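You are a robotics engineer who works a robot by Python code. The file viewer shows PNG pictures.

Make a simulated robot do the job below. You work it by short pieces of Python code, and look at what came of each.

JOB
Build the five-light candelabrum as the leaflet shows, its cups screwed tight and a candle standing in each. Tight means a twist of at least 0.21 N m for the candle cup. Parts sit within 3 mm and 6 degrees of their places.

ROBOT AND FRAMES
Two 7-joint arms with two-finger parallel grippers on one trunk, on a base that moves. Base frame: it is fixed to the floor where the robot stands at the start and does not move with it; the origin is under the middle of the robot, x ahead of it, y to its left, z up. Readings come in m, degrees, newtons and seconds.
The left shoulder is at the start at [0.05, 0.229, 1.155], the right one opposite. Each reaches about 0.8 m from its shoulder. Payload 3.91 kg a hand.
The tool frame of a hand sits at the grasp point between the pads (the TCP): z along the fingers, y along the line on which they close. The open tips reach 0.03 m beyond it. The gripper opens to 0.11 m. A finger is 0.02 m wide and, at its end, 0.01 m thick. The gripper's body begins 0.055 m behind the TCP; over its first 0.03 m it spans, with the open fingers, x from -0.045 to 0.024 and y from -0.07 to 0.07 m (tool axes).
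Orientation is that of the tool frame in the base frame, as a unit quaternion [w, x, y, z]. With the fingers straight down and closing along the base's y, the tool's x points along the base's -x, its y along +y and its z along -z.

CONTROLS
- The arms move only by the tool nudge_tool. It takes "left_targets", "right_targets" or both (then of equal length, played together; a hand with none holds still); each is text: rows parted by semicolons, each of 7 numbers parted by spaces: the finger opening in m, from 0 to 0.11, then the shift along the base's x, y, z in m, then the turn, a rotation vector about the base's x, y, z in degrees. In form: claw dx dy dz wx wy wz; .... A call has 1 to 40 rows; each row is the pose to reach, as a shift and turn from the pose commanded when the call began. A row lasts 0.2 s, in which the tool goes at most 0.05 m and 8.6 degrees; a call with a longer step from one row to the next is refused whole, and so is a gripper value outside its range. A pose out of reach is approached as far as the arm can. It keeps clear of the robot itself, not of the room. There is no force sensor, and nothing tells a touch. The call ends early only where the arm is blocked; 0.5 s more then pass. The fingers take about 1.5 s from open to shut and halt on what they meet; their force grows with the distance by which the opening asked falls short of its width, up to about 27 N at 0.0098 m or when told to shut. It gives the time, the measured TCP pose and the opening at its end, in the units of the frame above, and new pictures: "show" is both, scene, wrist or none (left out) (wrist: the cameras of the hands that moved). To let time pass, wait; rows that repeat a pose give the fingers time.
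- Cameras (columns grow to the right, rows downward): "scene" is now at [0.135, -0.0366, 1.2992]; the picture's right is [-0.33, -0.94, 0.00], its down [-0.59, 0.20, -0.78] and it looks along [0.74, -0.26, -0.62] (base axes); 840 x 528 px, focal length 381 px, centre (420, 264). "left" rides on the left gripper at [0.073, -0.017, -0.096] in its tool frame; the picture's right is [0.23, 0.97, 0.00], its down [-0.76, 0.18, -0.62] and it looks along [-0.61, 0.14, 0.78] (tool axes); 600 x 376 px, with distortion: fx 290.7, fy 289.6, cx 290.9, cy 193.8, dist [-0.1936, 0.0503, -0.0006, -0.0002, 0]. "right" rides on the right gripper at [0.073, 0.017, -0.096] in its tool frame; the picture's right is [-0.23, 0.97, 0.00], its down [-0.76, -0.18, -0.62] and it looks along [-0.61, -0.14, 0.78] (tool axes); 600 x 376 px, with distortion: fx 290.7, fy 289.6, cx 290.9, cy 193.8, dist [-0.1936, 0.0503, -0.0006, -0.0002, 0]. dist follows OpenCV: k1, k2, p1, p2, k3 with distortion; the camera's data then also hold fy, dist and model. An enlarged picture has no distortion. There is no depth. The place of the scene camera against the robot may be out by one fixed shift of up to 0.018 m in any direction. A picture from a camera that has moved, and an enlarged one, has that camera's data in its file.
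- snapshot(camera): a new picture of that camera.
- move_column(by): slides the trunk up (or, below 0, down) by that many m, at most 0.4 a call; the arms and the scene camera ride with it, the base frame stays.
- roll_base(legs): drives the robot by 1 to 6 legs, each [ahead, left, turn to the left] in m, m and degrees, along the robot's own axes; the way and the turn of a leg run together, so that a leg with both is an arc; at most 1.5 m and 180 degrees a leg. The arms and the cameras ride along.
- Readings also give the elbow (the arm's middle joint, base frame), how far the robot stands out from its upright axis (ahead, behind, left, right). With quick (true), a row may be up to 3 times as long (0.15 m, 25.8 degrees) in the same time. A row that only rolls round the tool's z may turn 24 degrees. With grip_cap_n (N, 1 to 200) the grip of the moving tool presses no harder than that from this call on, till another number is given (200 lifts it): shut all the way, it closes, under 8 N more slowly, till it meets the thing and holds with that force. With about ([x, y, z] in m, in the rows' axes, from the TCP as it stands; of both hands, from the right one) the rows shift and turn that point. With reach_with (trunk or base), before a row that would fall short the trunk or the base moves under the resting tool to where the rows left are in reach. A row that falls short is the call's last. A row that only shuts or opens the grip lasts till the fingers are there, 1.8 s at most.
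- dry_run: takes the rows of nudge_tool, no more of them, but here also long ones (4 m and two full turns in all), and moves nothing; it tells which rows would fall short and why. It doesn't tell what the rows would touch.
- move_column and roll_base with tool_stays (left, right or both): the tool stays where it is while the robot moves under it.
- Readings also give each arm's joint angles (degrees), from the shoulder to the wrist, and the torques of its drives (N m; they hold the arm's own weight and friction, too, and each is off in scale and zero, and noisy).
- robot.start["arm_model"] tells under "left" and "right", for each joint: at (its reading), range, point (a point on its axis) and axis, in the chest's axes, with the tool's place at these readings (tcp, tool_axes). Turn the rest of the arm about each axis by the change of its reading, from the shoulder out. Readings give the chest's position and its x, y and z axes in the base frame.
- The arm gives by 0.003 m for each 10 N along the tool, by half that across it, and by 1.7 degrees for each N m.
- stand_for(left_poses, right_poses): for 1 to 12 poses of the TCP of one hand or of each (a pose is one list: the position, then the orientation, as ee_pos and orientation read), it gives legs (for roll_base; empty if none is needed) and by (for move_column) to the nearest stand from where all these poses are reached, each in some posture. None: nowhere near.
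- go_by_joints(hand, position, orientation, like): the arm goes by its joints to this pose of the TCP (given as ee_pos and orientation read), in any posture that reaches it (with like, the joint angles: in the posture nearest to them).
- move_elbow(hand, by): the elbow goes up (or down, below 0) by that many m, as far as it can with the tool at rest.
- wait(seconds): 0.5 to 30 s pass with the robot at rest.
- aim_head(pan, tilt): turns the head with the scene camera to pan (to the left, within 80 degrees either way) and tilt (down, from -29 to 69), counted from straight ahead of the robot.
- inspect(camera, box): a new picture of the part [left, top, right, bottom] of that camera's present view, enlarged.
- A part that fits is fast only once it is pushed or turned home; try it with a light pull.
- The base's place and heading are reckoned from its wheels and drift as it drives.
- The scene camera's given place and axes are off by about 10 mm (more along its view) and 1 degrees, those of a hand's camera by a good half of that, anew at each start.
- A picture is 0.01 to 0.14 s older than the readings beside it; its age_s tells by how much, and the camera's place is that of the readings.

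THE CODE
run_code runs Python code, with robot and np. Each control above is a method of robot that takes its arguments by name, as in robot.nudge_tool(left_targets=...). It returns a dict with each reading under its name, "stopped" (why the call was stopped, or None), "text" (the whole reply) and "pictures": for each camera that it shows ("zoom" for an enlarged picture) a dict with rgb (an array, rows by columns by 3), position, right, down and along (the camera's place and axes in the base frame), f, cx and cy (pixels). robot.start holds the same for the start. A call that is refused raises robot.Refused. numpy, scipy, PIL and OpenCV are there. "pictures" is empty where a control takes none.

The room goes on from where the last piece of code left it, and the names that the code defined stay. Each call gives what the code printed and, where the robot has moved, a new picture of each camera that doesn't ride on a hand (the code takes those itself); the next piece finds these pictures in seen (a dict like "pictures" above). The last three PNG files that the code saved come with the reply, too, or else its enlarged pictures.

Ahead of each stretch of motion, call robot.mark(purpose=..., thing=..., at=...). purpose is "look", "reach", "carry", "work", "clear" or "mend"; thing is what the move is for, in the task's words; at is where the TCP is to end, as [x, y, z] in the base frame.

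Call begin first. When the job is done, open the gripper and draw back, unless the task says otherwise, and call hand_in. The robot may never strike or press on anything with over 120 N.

Request:
begin()

```text
The code runs in /workdir/runs/start0.
time: 0.0
left_ee_pos: [0.417, -0.0123, 1.1151]
left_orientation: [0.0, 0.0, 1.0, 0.0]
left_opening: 0.11
left_joint angles: [113.2, 12.4, -91.1, 89.0, -67.4, 94.2, -102.7]
left_joint torques: [12.16, 2.21, 5.83, -2.11, 0.04, -0.04, -0.08]
left_elbow: [0.3319, 0.2754, 1.277]
right_ee_pos: [0.2866, -0.4318, 1.0808]
right_orientation: [0.0, 0.0, 1.0, 0.0]
right_opening: 0.11
right_joint angles: [46.9, 106.0, -30.6, 121.6, -71.4, 98.8, -157.1]
right_joint torques: [3.01, 6.11, 4.73, -1.32, 0.01, -0.05, 0.01]
right_elbow: [0.0056, -0.5298, 1.2167]
trunk travel left (down, up): [-0.375, 0.128]
robot x, y, heading: [0.0026, 0.0011, 0.0]
stands out: [0.461, 0.295, 0.33, 0.596]
chest position: [-0.0007, -0.0008, 1.1538]
chest axes: [[1.0, 0.0, 0.0], [0.0, 1.0, 0.0], [0.0, 0.0, 1.0]]
head pan, tilt: [-19.1, 38.5]
at 0 s; pictures: scene
```

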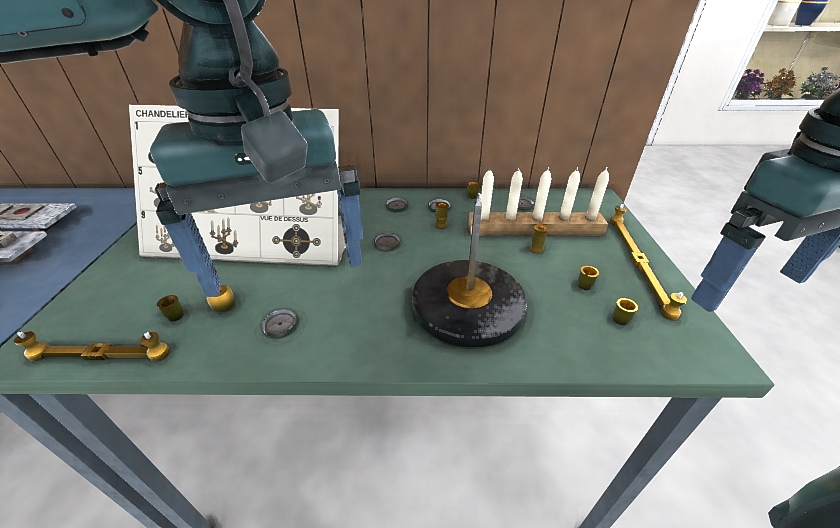

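```python
import json
from PIL import Image
print(robot.start.keys())
print({k:(v if k!='pictures' else None) for k,v in robot.start.items() if k not in('text',)})
for c in ['left','right']:
    r=robot.snapshot(camera=c)
    p=list(r['pictures'].values())[0]
    print(c,{k:v for k,v in p.items() if k!='rgb'})
    Image.fromarray(p['rgb']).save(f'{c}0.png')
p=robot.start['pictures']['scene']
print({k:v for k,v in p.items() if k!='rgb'})
r=robot.inspect(camera='scene',box=[120,90,360,280])
p=r['pictures']['zoom']
print({k:v for k,v in p.items() if k!='rgb'},p['rgb'].shape)
Image.fromarray(p['rgb']).save('z0.png')
```

```text
dict_keys(['stopped', 'text', 'time', 'left_ee_pos', 'left_orientation', 'left_opening', 'left_joint angles', 'left_joint torques', 'left_elbow', 'right_ee_pos', 'right_orientation', 'right_opening', 'right_joint angles', 'right_joint torques', 'right_elbow', 'trunk travel left (down, up)', 'robot x, y, heading', 'stands out', 'chest position', 'chest axes', 'head pan, tilt', 'pictures', 'arm_model'])
{'stopped': None, 'time': 0.0, 'left_ee_pos': [0.417, -0.0123, 1.1151], 'left_orientation': [0.0, 0.0, 1.0, 0.0], 'left_opening': 0.11, 'left_joint angles': [113.2, 12.4, -91.1, 89.0, -67.4, 94.2, -102.7], 'left_joint torques': [12.16, 2.21, 5.83, -2.11, 0.04, -0.04, -0.08], 'left_elbow': [0.3319, 0.2754, 1.277], 'right_ee_pos': [0.2866, -0.4318, 1.0808], 'right_orientation': [0.0, 0.0, 1.0, 0.0], 'right_opening': 0.11, 'right_joint angles': [46.9, 106.0, -30.6, 121.6, -71.4, 98.8, -157.1], 'right_joint torques': [3.01, 6.11, 4.73, -1.32, 0.01, -0.05, 0.01], 'right_elbow': [0.0056, -0.5298, 1.2167], 'trunk travel left (down, up)': [-0.375, 0.128], 'robot x, y, heading': [0.0026, 0.0011, 0.0], 'stands out': [0.461, 0.295, 0.33, 0.596], 'chest position':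 [-0.0007, -0.0008, 1.1538], 'chest axes': [[1.0, 0.0, 0.0], [0.0, 1.0, 0.0], [0.0, 0.0, 1.0]], 'head pan, tilt': [-19.1, 38.5], 'pictures': None, 'arm_model': {'left': {'at': [113.16, 12.36, -91.11, 89.0, -67.41, 94.18, -102.73], 'range': [[-66.0, 170.0], [-23.0, 147.0], [-147.0, 147.0], [2.0, 144.0], [-164.0, 164.0], [-115.0, 115.0], [-172.0, 172.0]], 'point': [[0.05, 0.1646, 0.0], [0.05, 0.229, 0.0], [0.1335, 0.2489, 0.0357], [0.3325, 0.2758, 0.1204], [0.3715, 0.1871, 0.1351], [0.4164, -0.0114, 0.15], [0.4164, -0.0114, 0.095]], 'axis': [[0.0, -1.0, 0.0], [-0.3933, 0.0, 0.9194], [-0.8981, -0.2141, -0.3842], [0.3894, 0.019, -0.9209], [-0.2201, 0.9727, -0.073], [0.9753, 0.2207, -0.0001], [0.0001, 0.0001, 1.0]], 'slides': [False, False, False, False, False, False, False], 'tcp': [0.4164, -0.0114, -0.04], 'tool_axes': [[-1.0, -0.0004, 0.0001], [-0.0004, 1.0, -0.0001], [-0.0001, -0.0001, -1.0]]}, 'right': {'at': [46.93, 106.0, -30.56, 121.65, -71.39, 98.79, -157.07], 'range': [[-66.0, 170.0], [-23.0, 147.0], [-147.0, 147.0], [2.0, 144.0], [-164.0, 164.0], [-115.0, 115.0], [-172.0, 172.0]], 'point': [[0.05, -0.1646, 0.0], [0.05, -0.229, 0.0], [0.0313, -0.3184, 0.0175], [0.0065, -0.5298, 0.0643], [0.1003, -0.5107, 0.0852], [0.286, -0.4321, 0.1164], [0.286, -0.4321, 0.0614]], 'axis': [[0.0, -1.0, 0.0], [-0.6828, 0.0, -0.7306], [-0.2014, -0.9613, 0.1882], [-0.2576, 0.2374, 0.9367], [0.9102, 0.3851, 0.1527], [-0.3897, 0.921, 0.0002], [-0.0002, 0.0001, -1.0]], 'slides': [False, False, False, False, False, False, False], 'tcp': [0.286, -0.4321, -0.0736], 'tool_axes': [[-1.0, -0.0001, 0.0002], [-0.0001, 1.0, 0.0001], [-0.0002, 0.0001, -1.0]]}}}
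left {'position': array([ 0.3432, -0.0289,  1.2108]), 'right': array([-2.274e-01,  9.739e-01,  4.000e-04]), 'down': array([0.7622, 0.1776, 0.6225]), 'along': array([ 0.6062,  0.1418, -0.7826]), 'f': 290.7, 'cx': 290.9, 'cy': 193.8, 'fy': 289.6, 'dist': array([-0.1936,  0.0503, -0.0006, -0.0002,  0.    ]), 'model': 'radial', 'age_s': 0.108}
right {'position': array([ 0.2146, -0.4139,  1.1778]), 'right': array([0.2267, 0.974 , 0.0013]), 'down': array([ 0.7615, -0.1781,  0.6232]), 'along': array([ 0.6073, -0.1403, -0.782 ]), 'f': 290.7, 'cx': 290.9, 'cy': 193.8, 'fy': 289.6, 'dist': array([-0.1936,  0.0503, -0.0006, -0.0002,  0.    ]), 'model': 'radial', 'age_s': 0.13}
{'position': array([ 0.135 , -0.0366,  1.2992]), 'right': array([-0.3279, -0.9447,  0.    ]), 'down': array([-0.5884,  0.2043, -0.7823]), 'along': array([ 0.7391, -0.2566, -0.6229]), 'f': 380.9, 'cx': 420.0, 'cy': 264.0, 'age_s': 0.11}
{'position': array([ 0.135 , -0.0366,  1.2992]), 'right': array([-0.3279, -0.9447,  0.    ]), 'down': array([-0.5884,  0.2043, -0.7823]), 'along': array([ 0.7391, -0.2566, -0.6229]), 'f': 1058.4, 'cx': 920.2, 'cy': 483.5, 'age_s': 0.11} (528, 840, 3)
at 0 s; pictures: left0.png, right0.png, z0.png
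```

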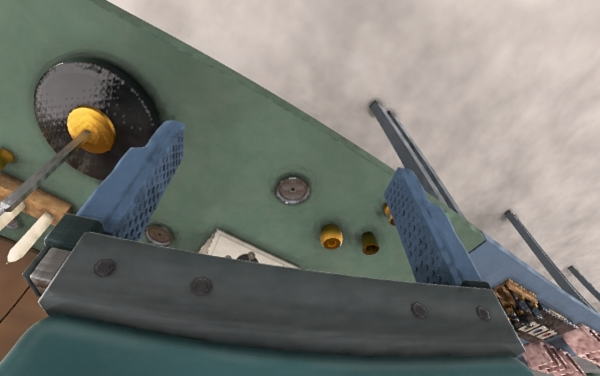

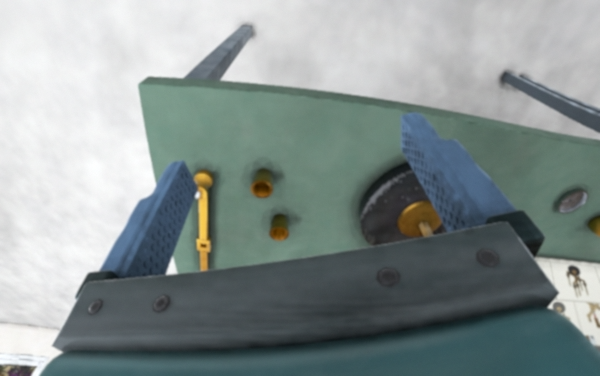

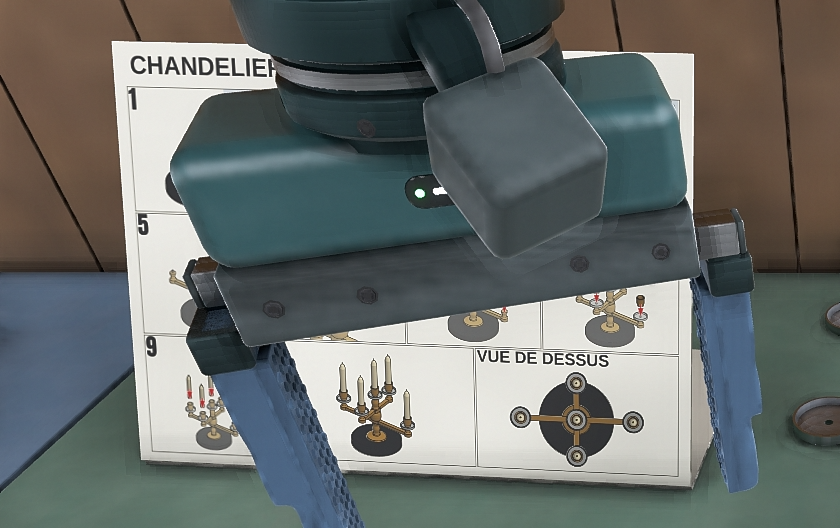

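```python
def zoom(cam,box,name):
    r=robot.inspect(camera=cam,box=box)
    p=r['pictures']['zoom']
    Image.fromarray(p['rgb']).save(name)
    return p
zA=zoom('scene',[0,260,320,400],'zA.png')
zB=zoom('scene',[360,150,560,280],'zB.png')
zC=zoom('scene',[510,170,730,340],'zC.png')
```

```text
at 0 s; pictures: zA.png, zB.png, zC.png
```

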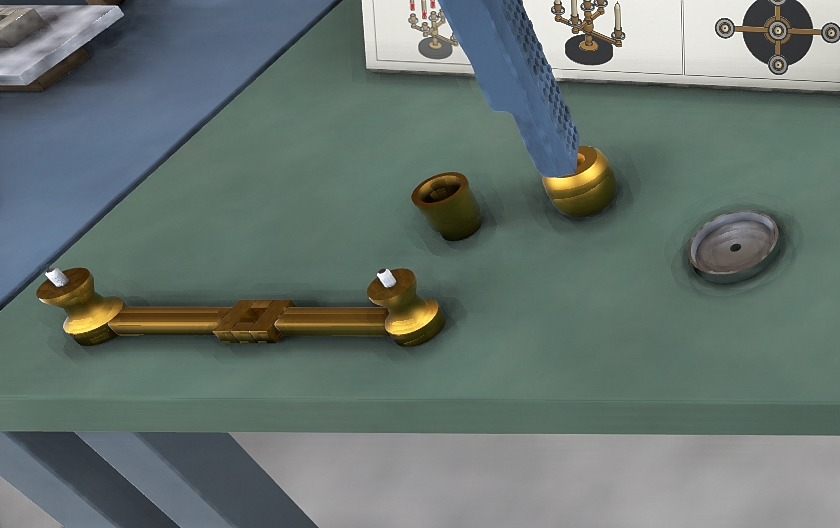

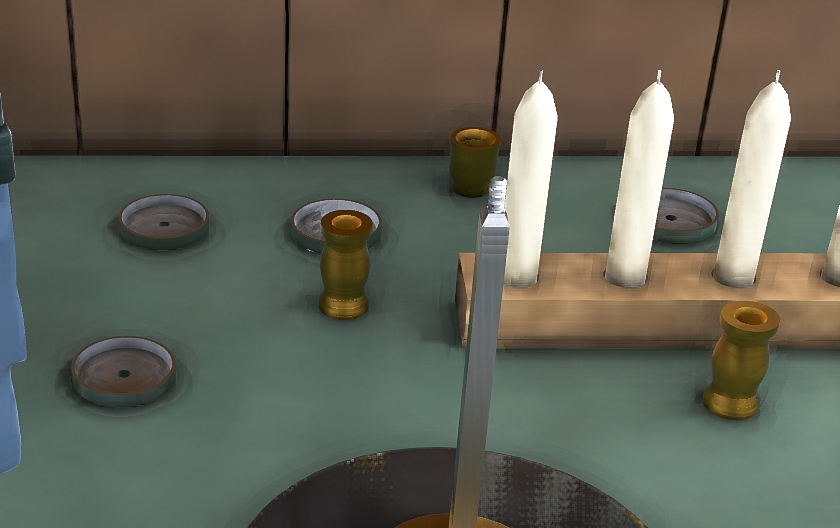

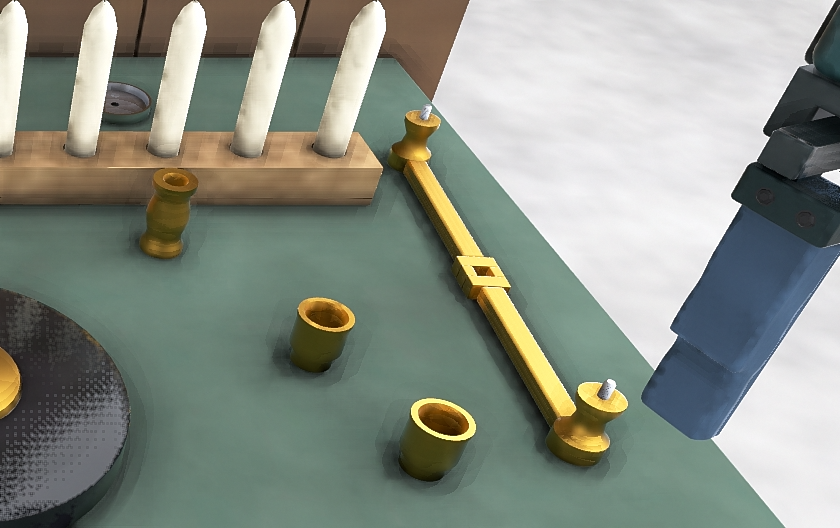

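```python
import cv2
from scipy.spatial.transform import Rotation as Rot
def ray(p,u,v):
    if 'dist' in p and p.get('dist') is not None:
        K=np.array([[p['f'],0,p['cx']],[0,p['fy'],p['cy']],[0,0,1]])
        x,y=cv2.undistortPointsIter(np.array([[[u,v]]],float),K,np.array(p['dist']),None,None,(3,100,1e-9))[0,0]
    else:
        x=(u-p['cx'])/p['f'];y=(v-p['cy'])/p['f']
    d=np.array(p['along'])+x*np.array(p['right'])+y*np.array(p['down'])
    return np.array(p['position']),d/np.linalg.norm(d)
def onz(p,u,v,z):
    o,d=ray(p,u,v);return o+d*(z-o[2])/d[2]
def tri(*obs):
    A=np.zeros((3,3));b=np.zeros(3);rs=[ray(*o) for o in obs]
    for o,d in rs:
        M=np.eye(3)-np.outer(d,d);A+=M;b+=M@o
    X=np.linalg.solve(A,b)
    return X,[round(float(np.linalg.norm(np.cross(X-o,d))),4) for o,d in rs]
def proj(p,X):
    X=np.asarray(X,float);v=X-np.array(p['position'])
    x=v@np.array(p['right'])/(v@np.array(p['along']));y=v@np.array(p['down'])/(v@np.array(p['along']))
    if p.get('dist') is not None:
        k1,k2,p1,p2,k3=p['dist'];r2=x*x+y*y;s=1+k1*r2+k2*r2*r2+k3*r2**3
        x,y=x*s+2*p1*x*y+p2*(r2+2*x*x),y*s+p1*(r2+2*y*y)+2*p2*x*y
        return np.stack([p['cx']+p['f']*x,p['cy']+p['fy']*y],-1)
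    return np.stack([p['cx']+p['f']*x,p['cy']+p['f']*y],-1)
def snap(c,name=None):
    p=list(robot.snapshot(camera=c)['pictures'].values())[0]
    if name: Image.fromarray(p['rgb']).save(name)
    return p
np.set_printoptions(precision=4,suppress=True,linewidth=150)
S0=robot.start['pictures']['scene'];L0=snap('left');R0=snap('right')
print(tri((zA,735,247),(L0,293,189)))
print(tri((zA,735,247),(L0,293,189),(R0,572,201)))
print(tri((zC,443,418),(R0,263,189)))
print(tri((zC,326,314),(R0,279,234)))
print(tri((zC,483,271),(R0,203,246)))
print(tri((S0,773,381),(R0,140,83)))
print(tri((zB,124,373),(L0,160,236)))
zl=zoom('left',[200,140,440,290],'zl.png')
zr=zoom('right',[160,140,320,280],'zr.png')
zl2=zoom('left',[0,40,240,280],'zl2.png')
```

```text
(array([0.6503, 0.0462, 0.7992]), [0.0006, 0.0006])
(array([0.6269, 0.0418, 0.8263]), [0.0033, 0.0027, 0.001])
(array([ 0.4482, -0.5081,  0.8548]), [0.0001, 0.0001])
(array([ 0.5442, -0.51  ,  0.8517]), [0.0005, 0.0005])
(array([ 0.5708, -0.6638,  0.8262]), [0.0007, 0.0007])
(array([ 0.2713, -0.6202,  0.8285]), [0.0025, 0.0025])
(array([ 0.8557, -0.2064,  0.783 ]), [0.0031, 0.0031])
at 0 s; pictures: zl.png, zr.png, zl2.png
```

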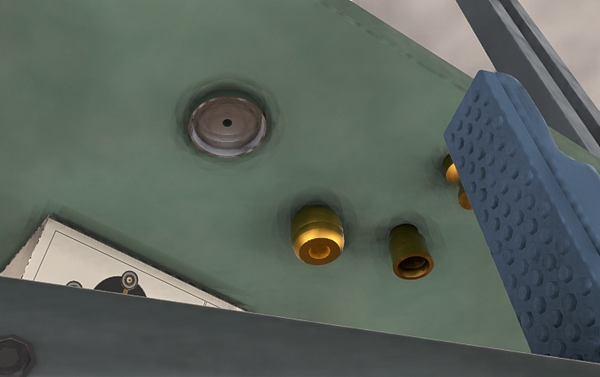

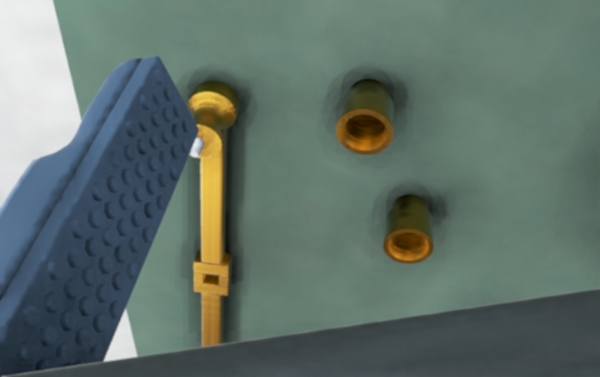

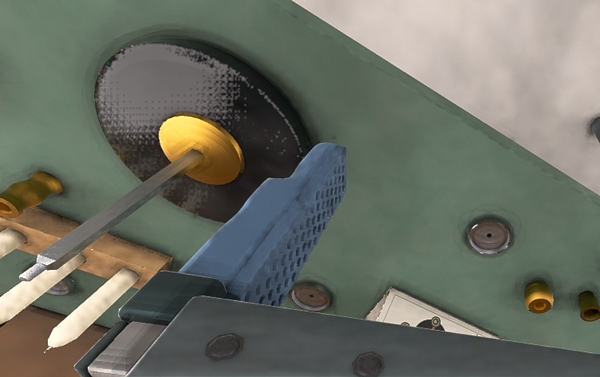

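```python
for n,(u,v,z) in dict(cornerR=(773,381,.82),frontL=(0,382,.82),backR=(613,188,.82),backL=(150,188,.82),stem=(470,291,.85),ball=(221,300,.835),cupL=(172,312,.825),panF=(280,322,.822),pan2=(387,242,.822),pan3=(397,205,.822),pan4=(440,206,.822),pan5=(525,205,.822),bal1=(441,226,.82),bal2=(537,249,.82),cupB=(473,194,.82),cupR1=(587,285,.82),cupR2=(622,318,.82),shortC=(95,351,.83),shortL=(36,353,.825),shortR=(157,353,.825),longN=(672,313,.825),longF=(617,220,.825),leafL=(139,262,.82),leafR=(340,267,.82),c1=(485,219,.85),c5=(591,219,.85)).items():
    print(n,onz(S0,u,v,z))
print(tri((zB,498,178),(zl2,22,278)))
print(tri((zB,541,72),(zl2,46,351)))
```

```text
cornerR [ 0.2763 -0.6302  0.82  ]
frontL [0.6436 0.4332 0.82  ]
backR [ 0.8437 -0.8332  0.82  ]
backL [1.2528 0.3456 0.82  ]
stem [ 0.5683 -0.279   0.85  ]
ball [0.7044 0.1341 0.835 ]
cupL [0.7124 0.2159 0.825 ]
panF [0.6302 0.0417 0.822 ]
pan2 [ 0.797  -0.1907  0.822 ]
pan3 [ 0.9435 -0.2565  0.822 ]
pan4 [ 0.9037 -0.3561  0.822 ]
pan5 [ 0.8387 -0.5584  0.822 ]
bal1 [ 0.8208 -0.326   0.82  ]
bal2 [ 0.6704 -0.4856  0.82  ]
cupB [ 0.9367 -0.4623  0.82  ]
cupR1 [ 0.54   -0.5111  0.82  ]
cupR2 [ 0.4496 -0.5124  0.82  ]
shortC [0.6527 0.3123 0.83  ]
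shortL [0.6837 0.401  0.825 ]
shortR [0.6223 0.2244 0.825 ]
longN [ 0.4276 -0.5972  0.825 ]
longF [ 0.7027 -0.7212  0.825 ]
leafL [0.8971 0.3036 0.82  ]
leafR [ 0.747  -0.0797  0.82  ]
c1 [ 0.7723 -0.4108  0.85  ]
c5 [ 0.6951 -0.6335  0.85  ]
(array([ 0.569 , -0.277 ,  1.0403]), [0.0018, 0.0018])
(array([ 0.7808, -0.4118,  0.9703]), [0.0025, 0.0025])
at 0 s; pictures: none, as the robot has not moved
```

```python
def q2R(q): return Rot.from_quat([q[1],q[2],q[3],q[0]])
def R2q(R):
    q=R.as_quat();return [float(q[3]),float(q[0]),float(q[1]),float(q[2])]
ST=dict(robot.start)
CMD={h:[np.array(ST[h+'_ee_pos']),q2R(ST[h+'_orientation']),0.11] for h in('left','right')}
def upd(r):
    global ST
    ST={k:v for k,v in r.items()}
    return r
def meas(h): return np.array(ST[h+'_ee_pos']),q2R(ST[h+'_orientation'])
def sync(h=None):
    for k in ([h] if h else ('left','right')):
        CMD[k][0],CMD[k][1]=meas(k)
def rep(h):
    p,R=meas(h)
    print(h,'t',ST['time'],'pos',p,'err',np.round((p-CMD[h][0])*1000,1),'rot err',np.round((R*CMD[h][1].inv()).as_rotvec(degrees=True),2),'open',ST[h+'_opening'],'stopped',ST['stopped'])
    print('   q',ST[h+'_joint angles'],'tau',ST[h+'_joint torques'],'elbow',ST[h+'_elbow'])
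def rowstr(h,poses):
    p0,R0,_=CMD[h]
    out=[];prev=np.zeros(3)
    for p,R,g in poses:
        w=(R*R0.inv()).as_rotvec(degrees=True)
        n=np.linalg.norm(w)
        if n>1e-6:
            cands=[w+w/n*360*k for k in(-2,-1,0,1)]
            w=min(cands,key=lambda c:np.linalg.norm(c-prev))
        prev=w
        out.append(' '.join('%.5f'%x for x in [g,*(np.asarray(p)-p0),*w]))
    return '; '.join(out)
def seg(a,b,n=None,v=0.04,w=7.5):
    dp=np.asarray(b[0])-a[0];rv=(b[1]*a[1].inv()).as_rotvec()
    if n is None: n=max(1,int(np.ceil(max(np.linalg.norm(dp)/v,np.degrees(np.linalg.norm(rv))/w))))
    return [(a[0]+dp*t,Rot.from_rotvec(rv*t)*a[1],a[2]+(b[2]-a[2])*t) for t in np.arange(1,n+1)/n]
def play(left=None,right=None,**kw):
    n=max(len(x) for x in(left,right) if x)
    args={};last={}
    for h,P in(('left',left),('right',right)):
        if P:
            P=list(P)+[P[-1]]*(n-len(P));args[h+'_targets']=rowstr(h,P);last[h]=P[-1]
    r=upd(robot.nudge_tool(**args,**kw))
    for h in last:
        CMD[h]=[np.array(last[h][0],float),last[h][1],last[h][2]]
        rep(h)
    if r['stopped']: print(r['text'])
    return r
DOWN=q2R([0,0,1,0])
def Rz(a): return Rot.from_euler('z',a,degrees=True)
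def Ry(a): return Rot.from_euler('y',a,degrees=True)
def Rx(a): return Rot.from_euler('x',a,degrees=True)
tgt=(np.array([0.43,0.26,1.10]),Rz(-19)*DOWN,0.11)
P=seg(CMD['left'],tgt)
print(robot.dry_run(left_targets=rowstr('left',P))['text'])
robot.mark(purpose='look',thing='leaflet',at=list(tgt[0]))
r=play(left=P)
S1=snap('scene')
zoom('scene',[120,95,350,275],'z0.png')
L1=snap('left','left1.png')
```

```text
every row is in reach
left t 1.9 pos [0.4321 0.2605 1.1008] err [2.1 0.5 0.8] rot err [ 0.02  0.11 -0.11] open 0.11 stopped None
   q [110.9, 55.4, -91.7, 104.2, -74.4, 102.1, -148.8] tau [10.75, -3.09, 5.95, -1.2, -0.03, 0.06, -0.02] elbow [0.2293, 0.4722, 1.2222]
at 2 s; pictures: scene, z0.png, left1.png
```

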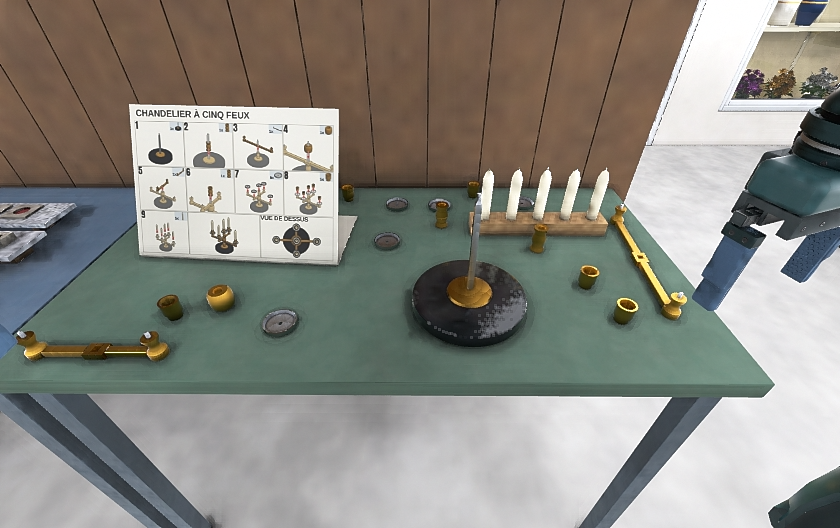

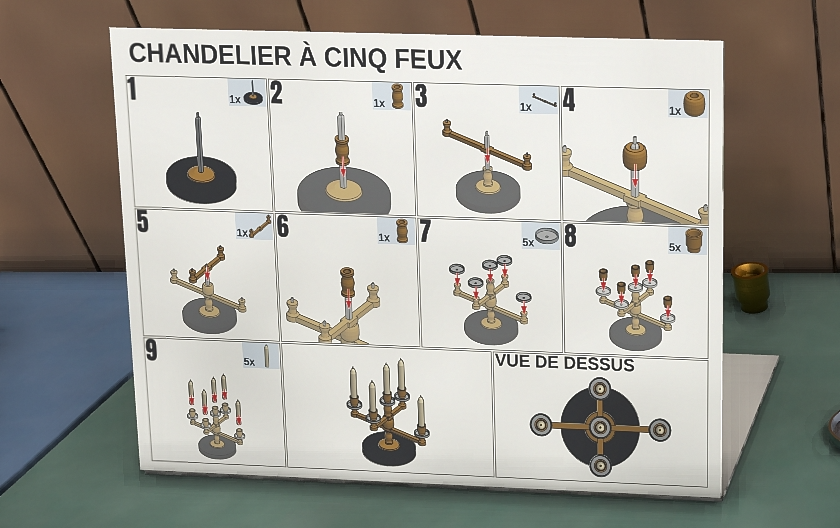

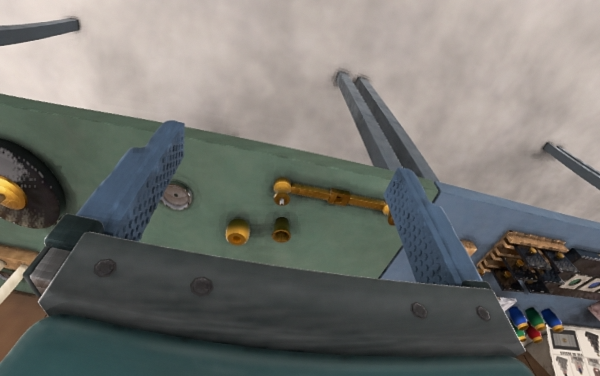

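```python
zoom('scene',[130,115,240,215],'z1.png')
zoom('scene',[228,118,342,218],'z2.png')
zoom('scene',[190,205,340,265],'z3.png')
```

```text
at 2 s; pictures: z1.png, z2.png, z3.png
```

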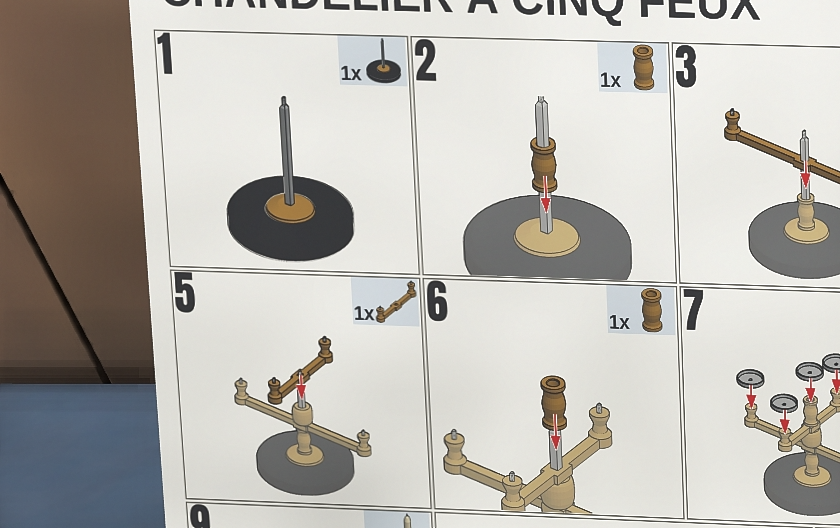

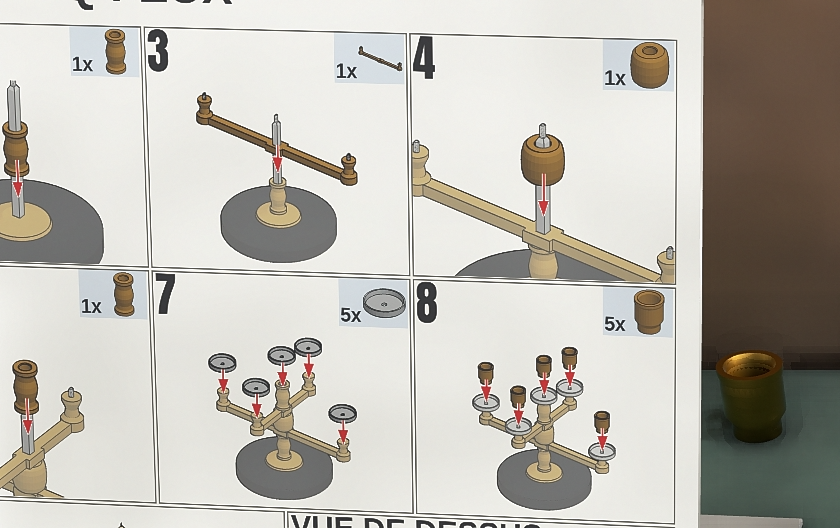

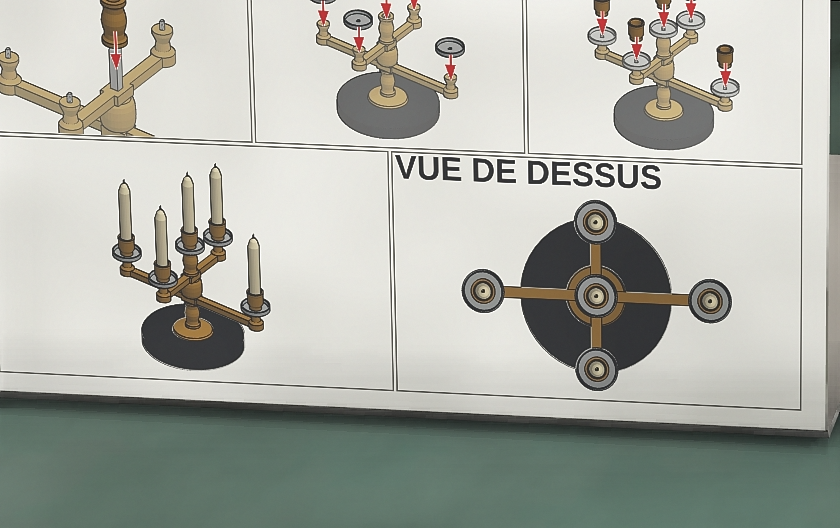

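```python
zb1=zoom('scene',[400,185,500,245],'z1.png')
zb2=zoom('scene',[495,205,595,265],'z2.png')
zs=zoom('scene',[400,185,560,350],'z3.png')
print(zb1['f'],zb2['f'],zs['f'])
```

```text
3199.4 3199.4 1218.8
at 2 s; pictures: z1.png, z2.png, z3.png
```

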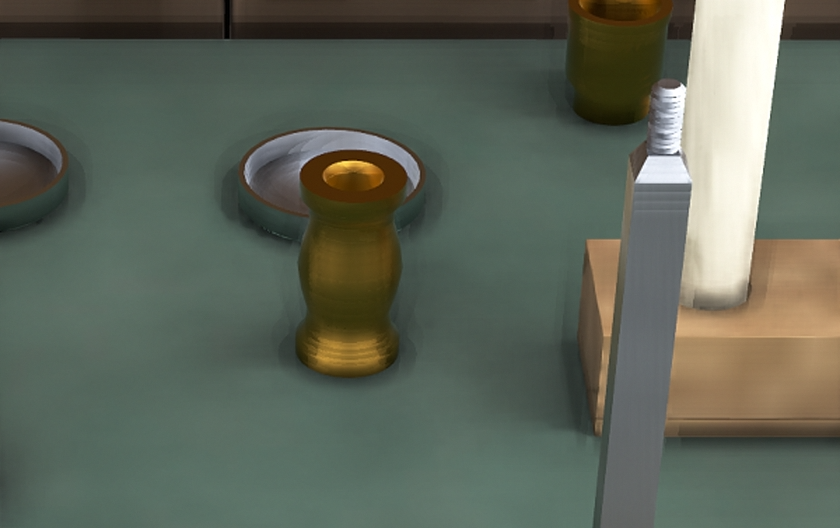

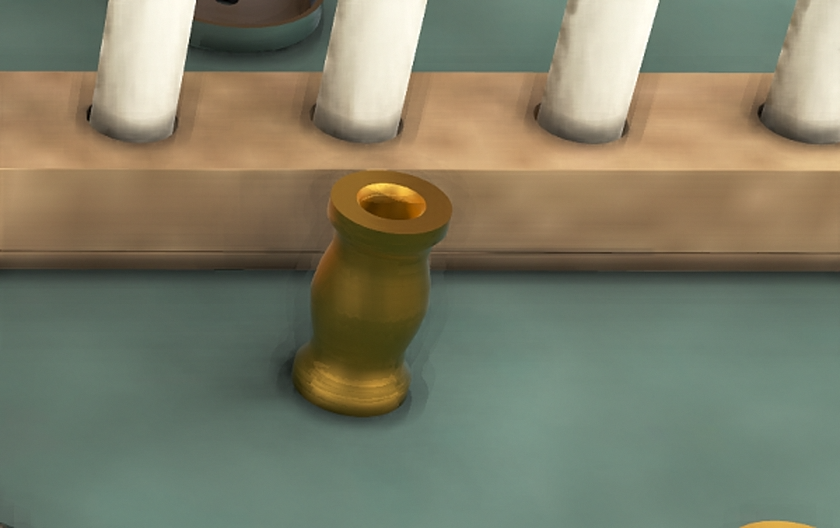

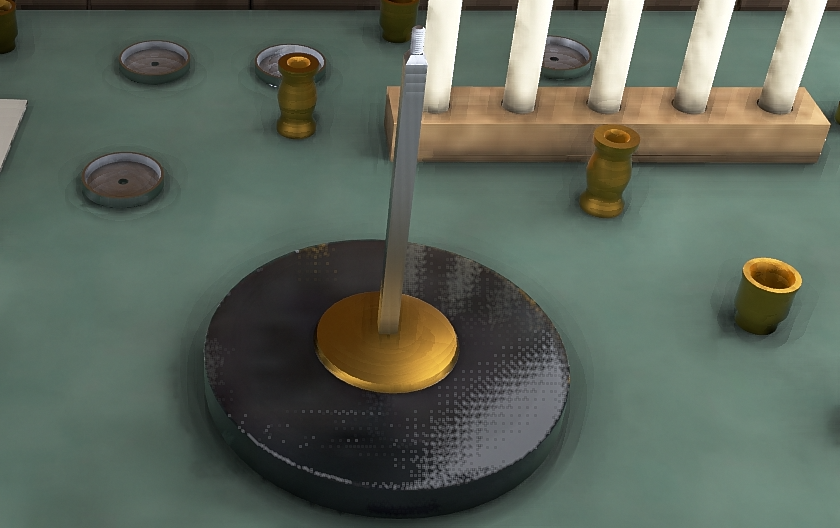

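```python
import pickle, copy
from PIL import ImageDraw
U=np.array([0.9447,-0.3279,0]);V=np.array([0.3279,0.9447,0]);Z=np.array([0,0,1.])
def W(u,v,z): return u*U+v*V+z*Z
def T(X): X=np.asarray(X);return np.array([X@U,X@V,X[2]])
PICS={}
def state(): return {k:copy.deepcopy(v) for k,v in ST.items() if k not in('pictures','text','arm_model')}
def zat(cam,uv,key,mag=6):
    Wd,Hd=(840,528) if cam=='scene' else (600,376)
    w,h=Wd/mag,Hd/mag
    l=int(round(min(max(uv[0]-w/2,0),Wd-w)));t=int(round(min(max(uv[1]-h/2,0),Hd-h)))
    r=robot.inspect(camera=cam,box=[l,t,int(l+w),int(t+h)])
    p=dict(r['pictures']['zoom']);p['cam']=cam;p['st']=state();PICS[key]=p
    return p
def sheet(items,name,size=200,cols=4,sc=1.0):
    # items: (key, centre px)
    rows=(len(items)+cols-1)//cols;S=int(size*sc)
    im=Image.new('RGB',(cols*S,rows*S))
    for i,(k,c) in enumerate(items):
        p=PICS[k];x0=int(round(c[0]-size/2));y0=int(round(c[1]-size/2))
        cr=Image.fromarray(p['rgb']).crop((x0,y0,x0+size,y0+size)).resize((S,S),Image.LANCZOS)
        d=ImageDraw.Draw(cr);d.text((2,2),k,fill=(255,255,0))
        d.line([(S/2-4,S/2),(S/2+4,S/2)],fill=(255,0,0));d.line([(S/2,S/2-4),(S/2,S/2+4)],fill=(255,0,0))
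        im.paste(cr,((i%cols)*S,(i//cols)*S))
    im.save(name)
FE=dict(panF=(280,322),pan2=(387,242),pan3=(397,205),pan4=(440,206),pan5=(525,204),cupL=(167,301),cupBL=(347,186),cupB=(473,183),cupR1=(589,271),cupR2=(627,304),bal1=(442,205),bal2=(540,226),ball=(219,290),stem=(479,194),hubS=(96,349),hubL=(641,257),sS1=(21,335),sS2=(147,335),sL1=(681,294),sL2=(623,205))
items=[]
for k,uv in FE.items():
    p=zat('scene',uv,'s1_'+k)
    o,d=ray(S1,*uv);items.append(('s1_'+k,proj(p,o+d)))
sheet(items[:10],'a.png',size=260,cols=4)
sheet(items[10:],'b.png',size=260,cols=4)
IT1=dict(items)
print(IT1)
```

```text
{'s1_panF': array([419.9592, 263.9578]), 's1_pan2': array([419.9665, 263.9219]), 's1_pan3': array([419.9686, 263.9083]), 's1_pan4': array([419.9689, 263.9062]), 's1_pan5': array([419.9721, 263.9007]), 's1_cupL': array([419.9657, 263.9529]), 's1_cupBL': array([419.9709, 263.905 ]), 's1_cupB': array([419.9701, 263.8964]), 's1_cupR1': array([419.9794, 263.9249]), 's1_cupR2': array([419.9862, 263.939 ]), 's1_bal1': array([419.969 , 263.9057]), 's1_bal2': array([419.9733, 263.9083]), 's1_ball': array([419.9646, 263.9469]), 's1_stem': array([419.9701, 263.8998]), 's1_hubS': array([419.9617, 263.9738]), 's1_hubL': array([419.9852, 263.9165]), 's1_sS1': array([125.9718, 263.9701]), 's1_sS2': array([419.9611, 263.9668]), 's1_sL1': array([419.9942, 263.9322]), 's1_sL2': array([419.9799, 263.8956])}
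at 2 s; pictures: a.png, b.png
```

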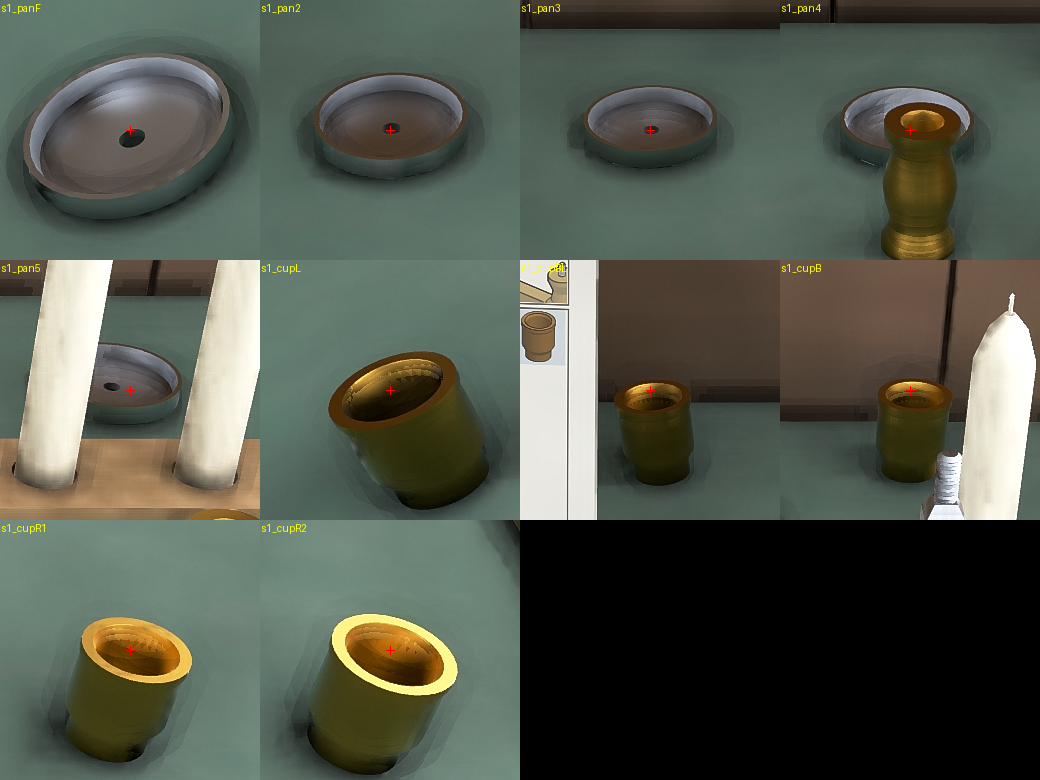

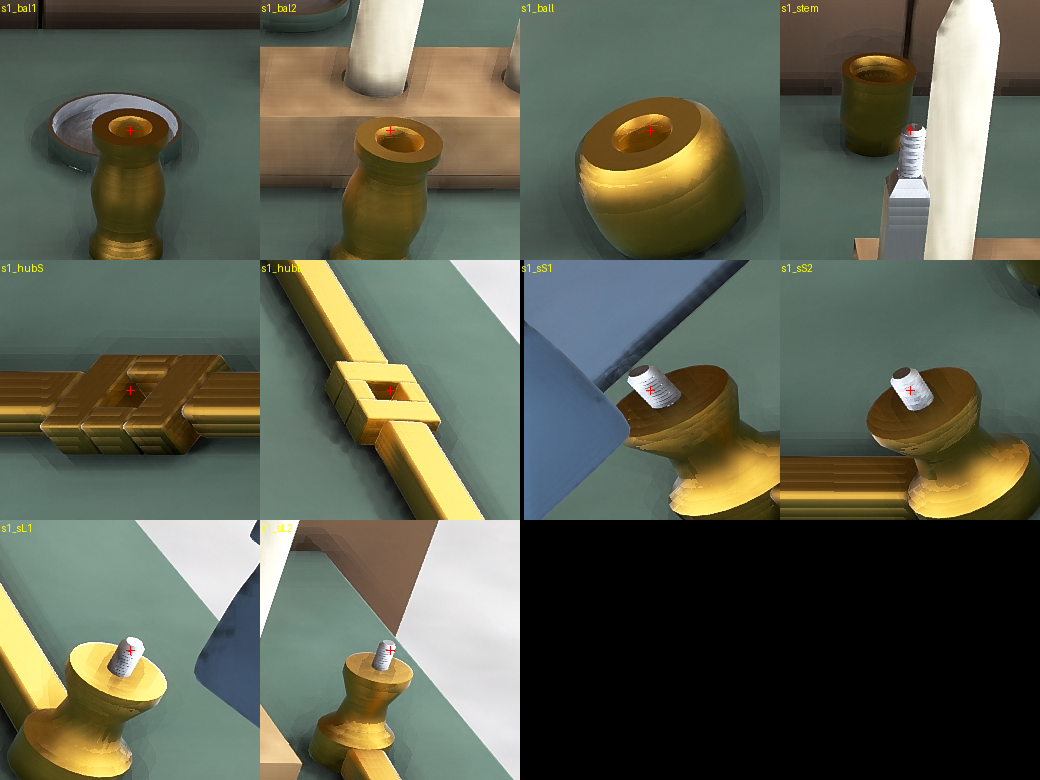

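```python
OBS=[]  # (pic key, feature, u, v)
def lab(key,feat,cx,cy,c,size=260,sc=1.0):
    x0=int(round(c[0]-size/2));y0=int(round(c[1]-size/2))
    OBS.append((key,feat,x0+cx/sc,y0+cy/sc))
for k,(a,b) in dict(panF=(132,138),pan2=(132,128),pan3=(132,129),pan5=(112,127),cupL=(134.5,132),cupBL=(132.5,137.5),cupB=(134.5,134.5),cupR1=(136.5,130),cupR2=(135,135),bal1=(130,126.5),bal2=(139,139.5),ball=(122,133),stem=(134,127),hubS=(133,128),hubL=(124,130),sS1=(121,112),sS2=(122,113),sL1=(135,122),sL2=(128,124)).items():
    lab('s1_'+k,k,a,b,IT1['s1_'+k])
lab('s1_pan4','pan4r',127,120,IT1['s1_pan4'])
L1=snap('left');R1=snap('right')
items=[]
for k,uv in dict(panF=(177,196),ball=(237,237),cupL=(282,236),sS2=(282,202),hubS=(340,198),tipA=(174,126),tipB=(405,172)).items():
    p=zat('left',uv,'l1_'+k);o,d=ray(L1,*uv);items.append(('l1_'+k,proj(p,o+d)))
for k,uv in dict(cupR1=(279,234),cupR2=(263,189),hubL=(203,246),panF=(572,201),tipA=(178,166),tipB=(412,118)).items():
    p=zat('right',uv,'r1_'+k);o,d=ray(R1,*uv);items.append(('r1_'+k,proj(p,o+d)))
sheet(items,'a.png',size=260,cols=4)
IT1.update(items)
zoom('scene',[660,150,840,330],'b.png')
```

```text
at 2 s; pictures: a.png, b.png
```

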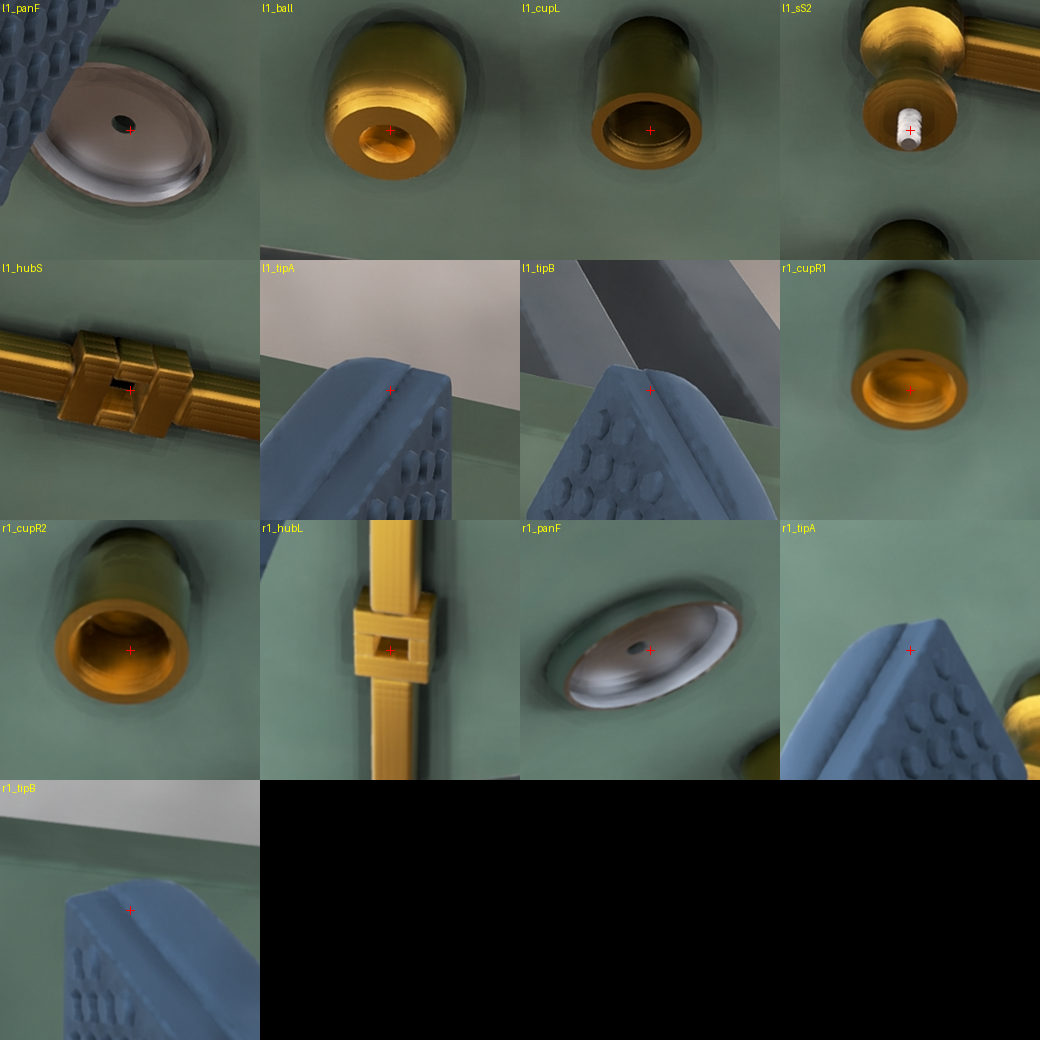

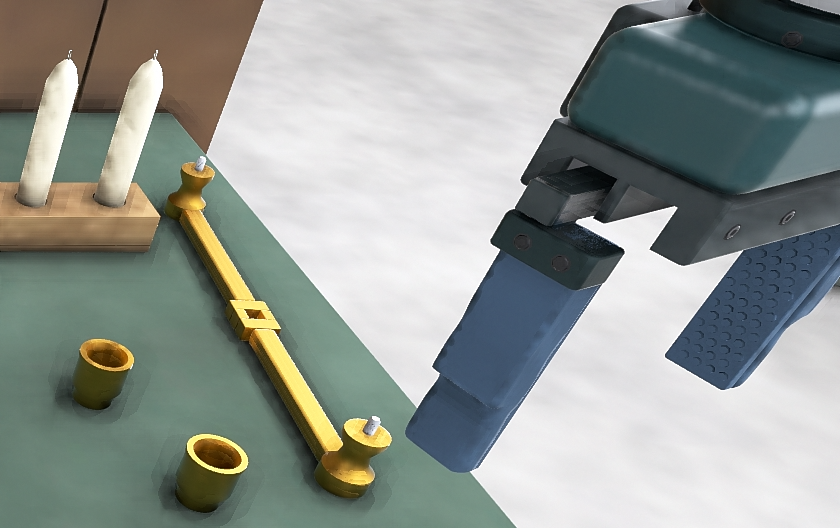

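```python
for k,(a,b) in {'l1_panF':(123.5,124.5),'l1_ball':(127.5,143.5),'l1_cupL':(127,131),'l1_sS2':(129,144),'r1_cupR1':(129.5,129.5),'r1_cupR2':(122,131),'r1_hubL':(132,129),'r1_panF':(116,128)}.items():
    lab(k,k[3:],a,b,IT1[k])
TOBS=[] # (pic key, hand, tool point, u,v)
def labt(key,hand,pt,cx,cy,c,size=260,sc=1.0):
    x0=int(round(c[0]-size/2));y0=int(round(c[1]-size/2))
    TOBS.append((key,hand,np.array(pt,float),x0+cx/sc,y0+cy/sc))
labt('l1_tipA','left',(0.01,-0.055,0.03),190,116,IT1['l1_tipA'])
labt('l1_tipB','left',(0.01,0.055,0.03),91,105,IT1['l1_tipB'])
labt('r1_tipA','right',(0.01,-0.055,0.03),163,98,IT1['r1_tipA'])
labt('r1_tipB','right',(0.01,0.055,0.03),67,117,IT1['r1_tipB'])
def camR(p): return np.stack([p['right'],p['down'],p['along']],1)
for h,p,st in(('left',L0,robot.start),('left',L1,ST),('right',R0,robot.start),('right',R1,ST)):
    Rt=q2R(st[h+'_orientation']);print(h,st[h+'_ee_pos'],st[h+'_orientation'],Rt.inv().apply(p['position']-np.array(st[h+'_ee_pos'])),Rt.inv().apply(p['along']),p['position'])
print(S0['position'],S1['position'],camR(S0),camR(S1),ST['chest position'],ST['robot x, y, heading'])
for k,h,pt,u,v in TOBS:
    p=PICS[k];X=np.array(ST[h+'_ee_pos'])+q2R(ST[h+'_orientation']).apply(pt)
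    print(k,proj(p,X),u,v,p['f'])
r=robot.snapshot(camera='right');print(r['text'])
p=zat('scene',(790,275),'s1_rf');Image.fromarray(p['rgb']).save('a.png')
```

```text
left [0.417, -0.0123, 1.1151] [0.0, 0.0, 1.0, 0.0] [ 0.0738 -0.0166 -0.0957] [-0.6062  0.1418  0.7826] [ 0.3432 -0.0289  1.2108]
left [0.4321, 0.2605, 1.1008] [-0.001, 0.166, 0.986, 0.0] [ 0.0732 -0.0183 -0.0951] [-0.6082  0.1396  0.7815] [0.3571 0.2672 1.1961]
right [0.2866, -0.4318, 1.0808] [0.0, 0.0, 1.0, 0.0] [ 0.072   0.0179 -0.097 ] [-0.6073 -0.1403  0.782 ] [ 0.2146 -0.4139  1.1778]
right [0.2865, -0.4318, 1.0809] [0.0, 0.0, 1.0, 0.0] [ 0.072   0.0178 -0.097 ] [-0.6072 -0.1403  0.782 ] [ 0.2145 -0.414   1.1779]
[ 0.135  -0.0366  1.2992] [ 0.135  -0.0367  1.2985] [[-0.3279 -0.5884  0.7391]
 [-0.9447  0.2043 -0.2566]
 [ 0.     -0.7823 -0.6229]] [[-0.328  -0.5884  0.7391]
 [-0.9447  0.2043 -0.2566]
 [ 0.     -0.7824 -0.6228]] [0.0004, 0.0002, 1.1548] [0.0026, 0.0011, 0.0]
l1_tipA [377.23   148.7758] 378.0 185.0 1511.8
l1_tipB [262.5087 132.8956] 246.0 168.0 1559.8
r1_tipA [336.2792 148.3025] 348.0 163.0 1561.2
r1_tipB [196.0911 172.6577] 218.0 187.0 1488.2
taken
at 2 s; pictures: a.png
```

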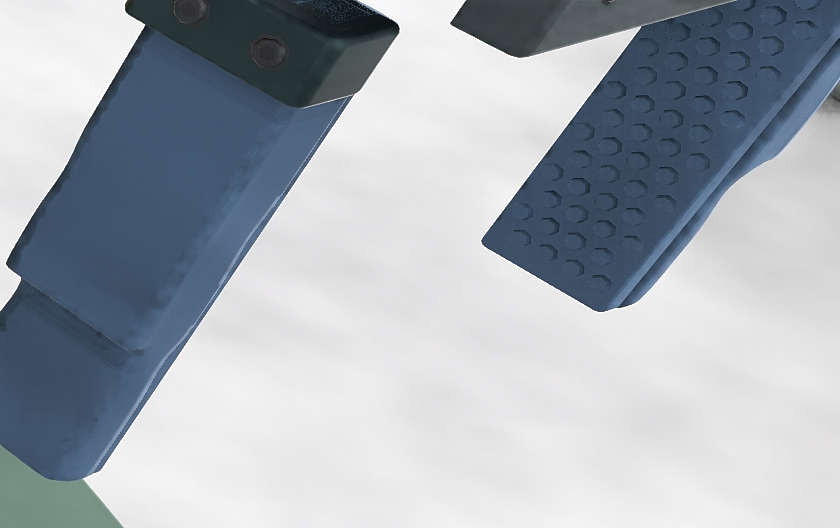

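```python
TOBS.append(('s1_rf','right',np.array([-0.01,-0.055,0.03]),481,242))
TOBS.append(('s1_rf','right',np.array([0.01,-0.055,0.03]),604,313))
robot.mark(purpose='look',thing='table edge and base',at=list(CMD['right'][0]))
r=upd(robot.aim_head(pan=0,tilt=69))
print(r['text'])
S2=r['pictures']['scene']
print({k:v for k,v in S2.items() if k!='rgb'})
```

```text
time: 3.2
left_ee_pos: [0.4313, 0.2587, 1.1004]
left_orientation: [-0.001, 0.166, 0.986, 0.002]
left_opening: 0.11
left_joint angles: [111.0, 55.2, -91.7, 104.2, -74.4, 102.1, -148.6]
left_joint torques: [10.26, -2.44, 6.0, -1.43, 0.04, 0.0, -0.08]
left_elbow: [0.2321, 0.47, 1.2195]
right_ee_pos: [0.2866, -0.4318, 1.0808]
right_orientation: [0.0, 0.0, 1.0, 0.0]
right_opening: 0.11
right_joint angles: [46.9, 106.0, -30.4, 121.6, -71.3, 98.9, -157.1]
right_joint torques: [3.1, 6.18, 4.67, -1.38, 0.01, -0.08, 0.02]
right_elbow: [0.0083, -0.5298, 1.2183]
trunk travel left (down, up): [-0.375, 0.128]
robot x, y, heading: [0.0026, 0.0011, 0.0]
stands out: [0.48, 0.295, 0.535, 0.596]
chest position: [0.0004, 0.0002, 1.1548]
chest axes: [[1.0, 0.0, 0.0], [0.0, 1.0, 0.0], [0.0, 0.0, 1.0]]
head pan, tilt: [-0.1, 68.7]
{'position': array([ 0.0974, -0.0001,  1.25  ]), 'right': array([-0.0017, -1.    ,  0.    ]), 'down': array([-0.9315,  0.0016, -0.3638]), 'along': array([ 0.3638, -0.0006, -0.9315]), 'f': 380.9, 'cx': 420.0, 'cy': 264.0, 'age_s': 0.119}
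at 3 s; pictures: scene
```

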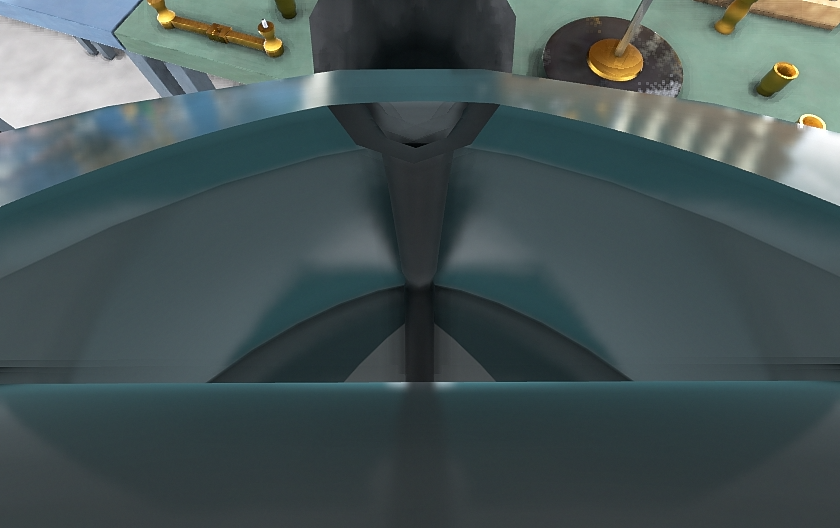

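```python
def yawseg(a,pos,dyaw,g,n):
    return [(a[0]+(np.asarray(pos)-a[0])*t,Rz(dyaw*t)*a[1],a[2]+(g-a[2])*t) for t in np.arange(1,n+1)/n]
PL=yawseg(CMD['left'],[0.36,0.30,1.12],199,0.07,12)
PR=yawseg(CMD['right'],[0.38,-0.25,1.11],-180,0.06,12)
PL=yawseg(CMD['left'],[0.36,0.30,1.12],199,0.07,24)
PR=yawseg(CMD['right'],[0.38,-0.25,1.11],-180,0.06,24)
print(robot.dry_run(left_targets=rowstr('left',PL),right_targets=rowstr('right',PR))['text'])
robot.mark(purpose='reach',thing='baluster',at=[0.38,-0.25,1.11])
r=play(left=PL,right=PR)
print(r['text'])
L2=snap('left','a.png');R2=snap('right','b.png')
```

```text
every row is in reach
left t 8.9 pos [0.3593 0.3017 1.1187] err [-0.7  1.7 -1.3] rot err [ 0.   -0.11 -0.  ] open 0.0699 stopped None
   q [126.1, 68.6, -101.4, 117.3, -68.1, 103.8, 49.9] tau [7.48, -5.12, 5.33, -1.92, -0.01, -0.01, -0.15] elbow [0.1563, 0.5115, 1.2319]
right t 8.9 pos [ 0.379  -0.2507  1.1098] err [-1.  -0.7 -0.2] rot err [-0.11  0.11 -0.11] open 0.0601 stopped None
   q [102.9, 59.0, -77.3, 115.3, -73.1, 108.4, 59.9] tau [8.97, -1.49, 4.86, -0.93, -0.03, -0.08, -0.02] elbow [0.2221, -0.4838, 1.1999]
time: 8.9
left_ee_pos: [0.3593, 0.3017, 1.1187]
left_orientation: [0.0, 1.0, 0.0, 0.001]
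left_opening: 0.0699
left_joint angles: [126.1, 68.6, -101.4, 117.3, -68.1, 103.8, 49.9]
left_joint torques: [7.48, -5.12, 5.33, -1.92, -0.01, -0.01, -0.15]
left_elbow: [0.1563, 0.5115, 1.2319]
right_ee_pos: [0.379, -0.2507, 1.1098]
right_orientation: [0.001, 1.0, -0.001, -0.001]
right_opening: 0.0601
right_joint angles: [102.9, 59.0, -77.3, 115.3, -73.1, 108.4, 59.9]
right_joint torques: [8.97, -1.49, 4.86, -0.93, -0.03, -0.08, -0.02]
right_elbow: [0.2221, -0.4838, 1.1999]
left joints allow a turn about the tool's z of: [220.0, -120.0]
right joints allow a turn about the tool's z of: [110.0, -230.0]
trunk travel left (down, up): [-0.375, 0.128]
robot x, y, heading: [0.0026, 0.0011, 0.0]
stands out: [0.48, 0.295, 0.576, 0.55]
chest position: [0.0002, -0.0009, 1.1561]
chest axes: [[1.0, 0.0, 0.0], [0.0, 1.0, 0.0], [0.0, 0.0, 1.0]]
head pan, tilt: [-0.1, 68.7]
at 9 s; pictures: scene, a.png, b.png
```

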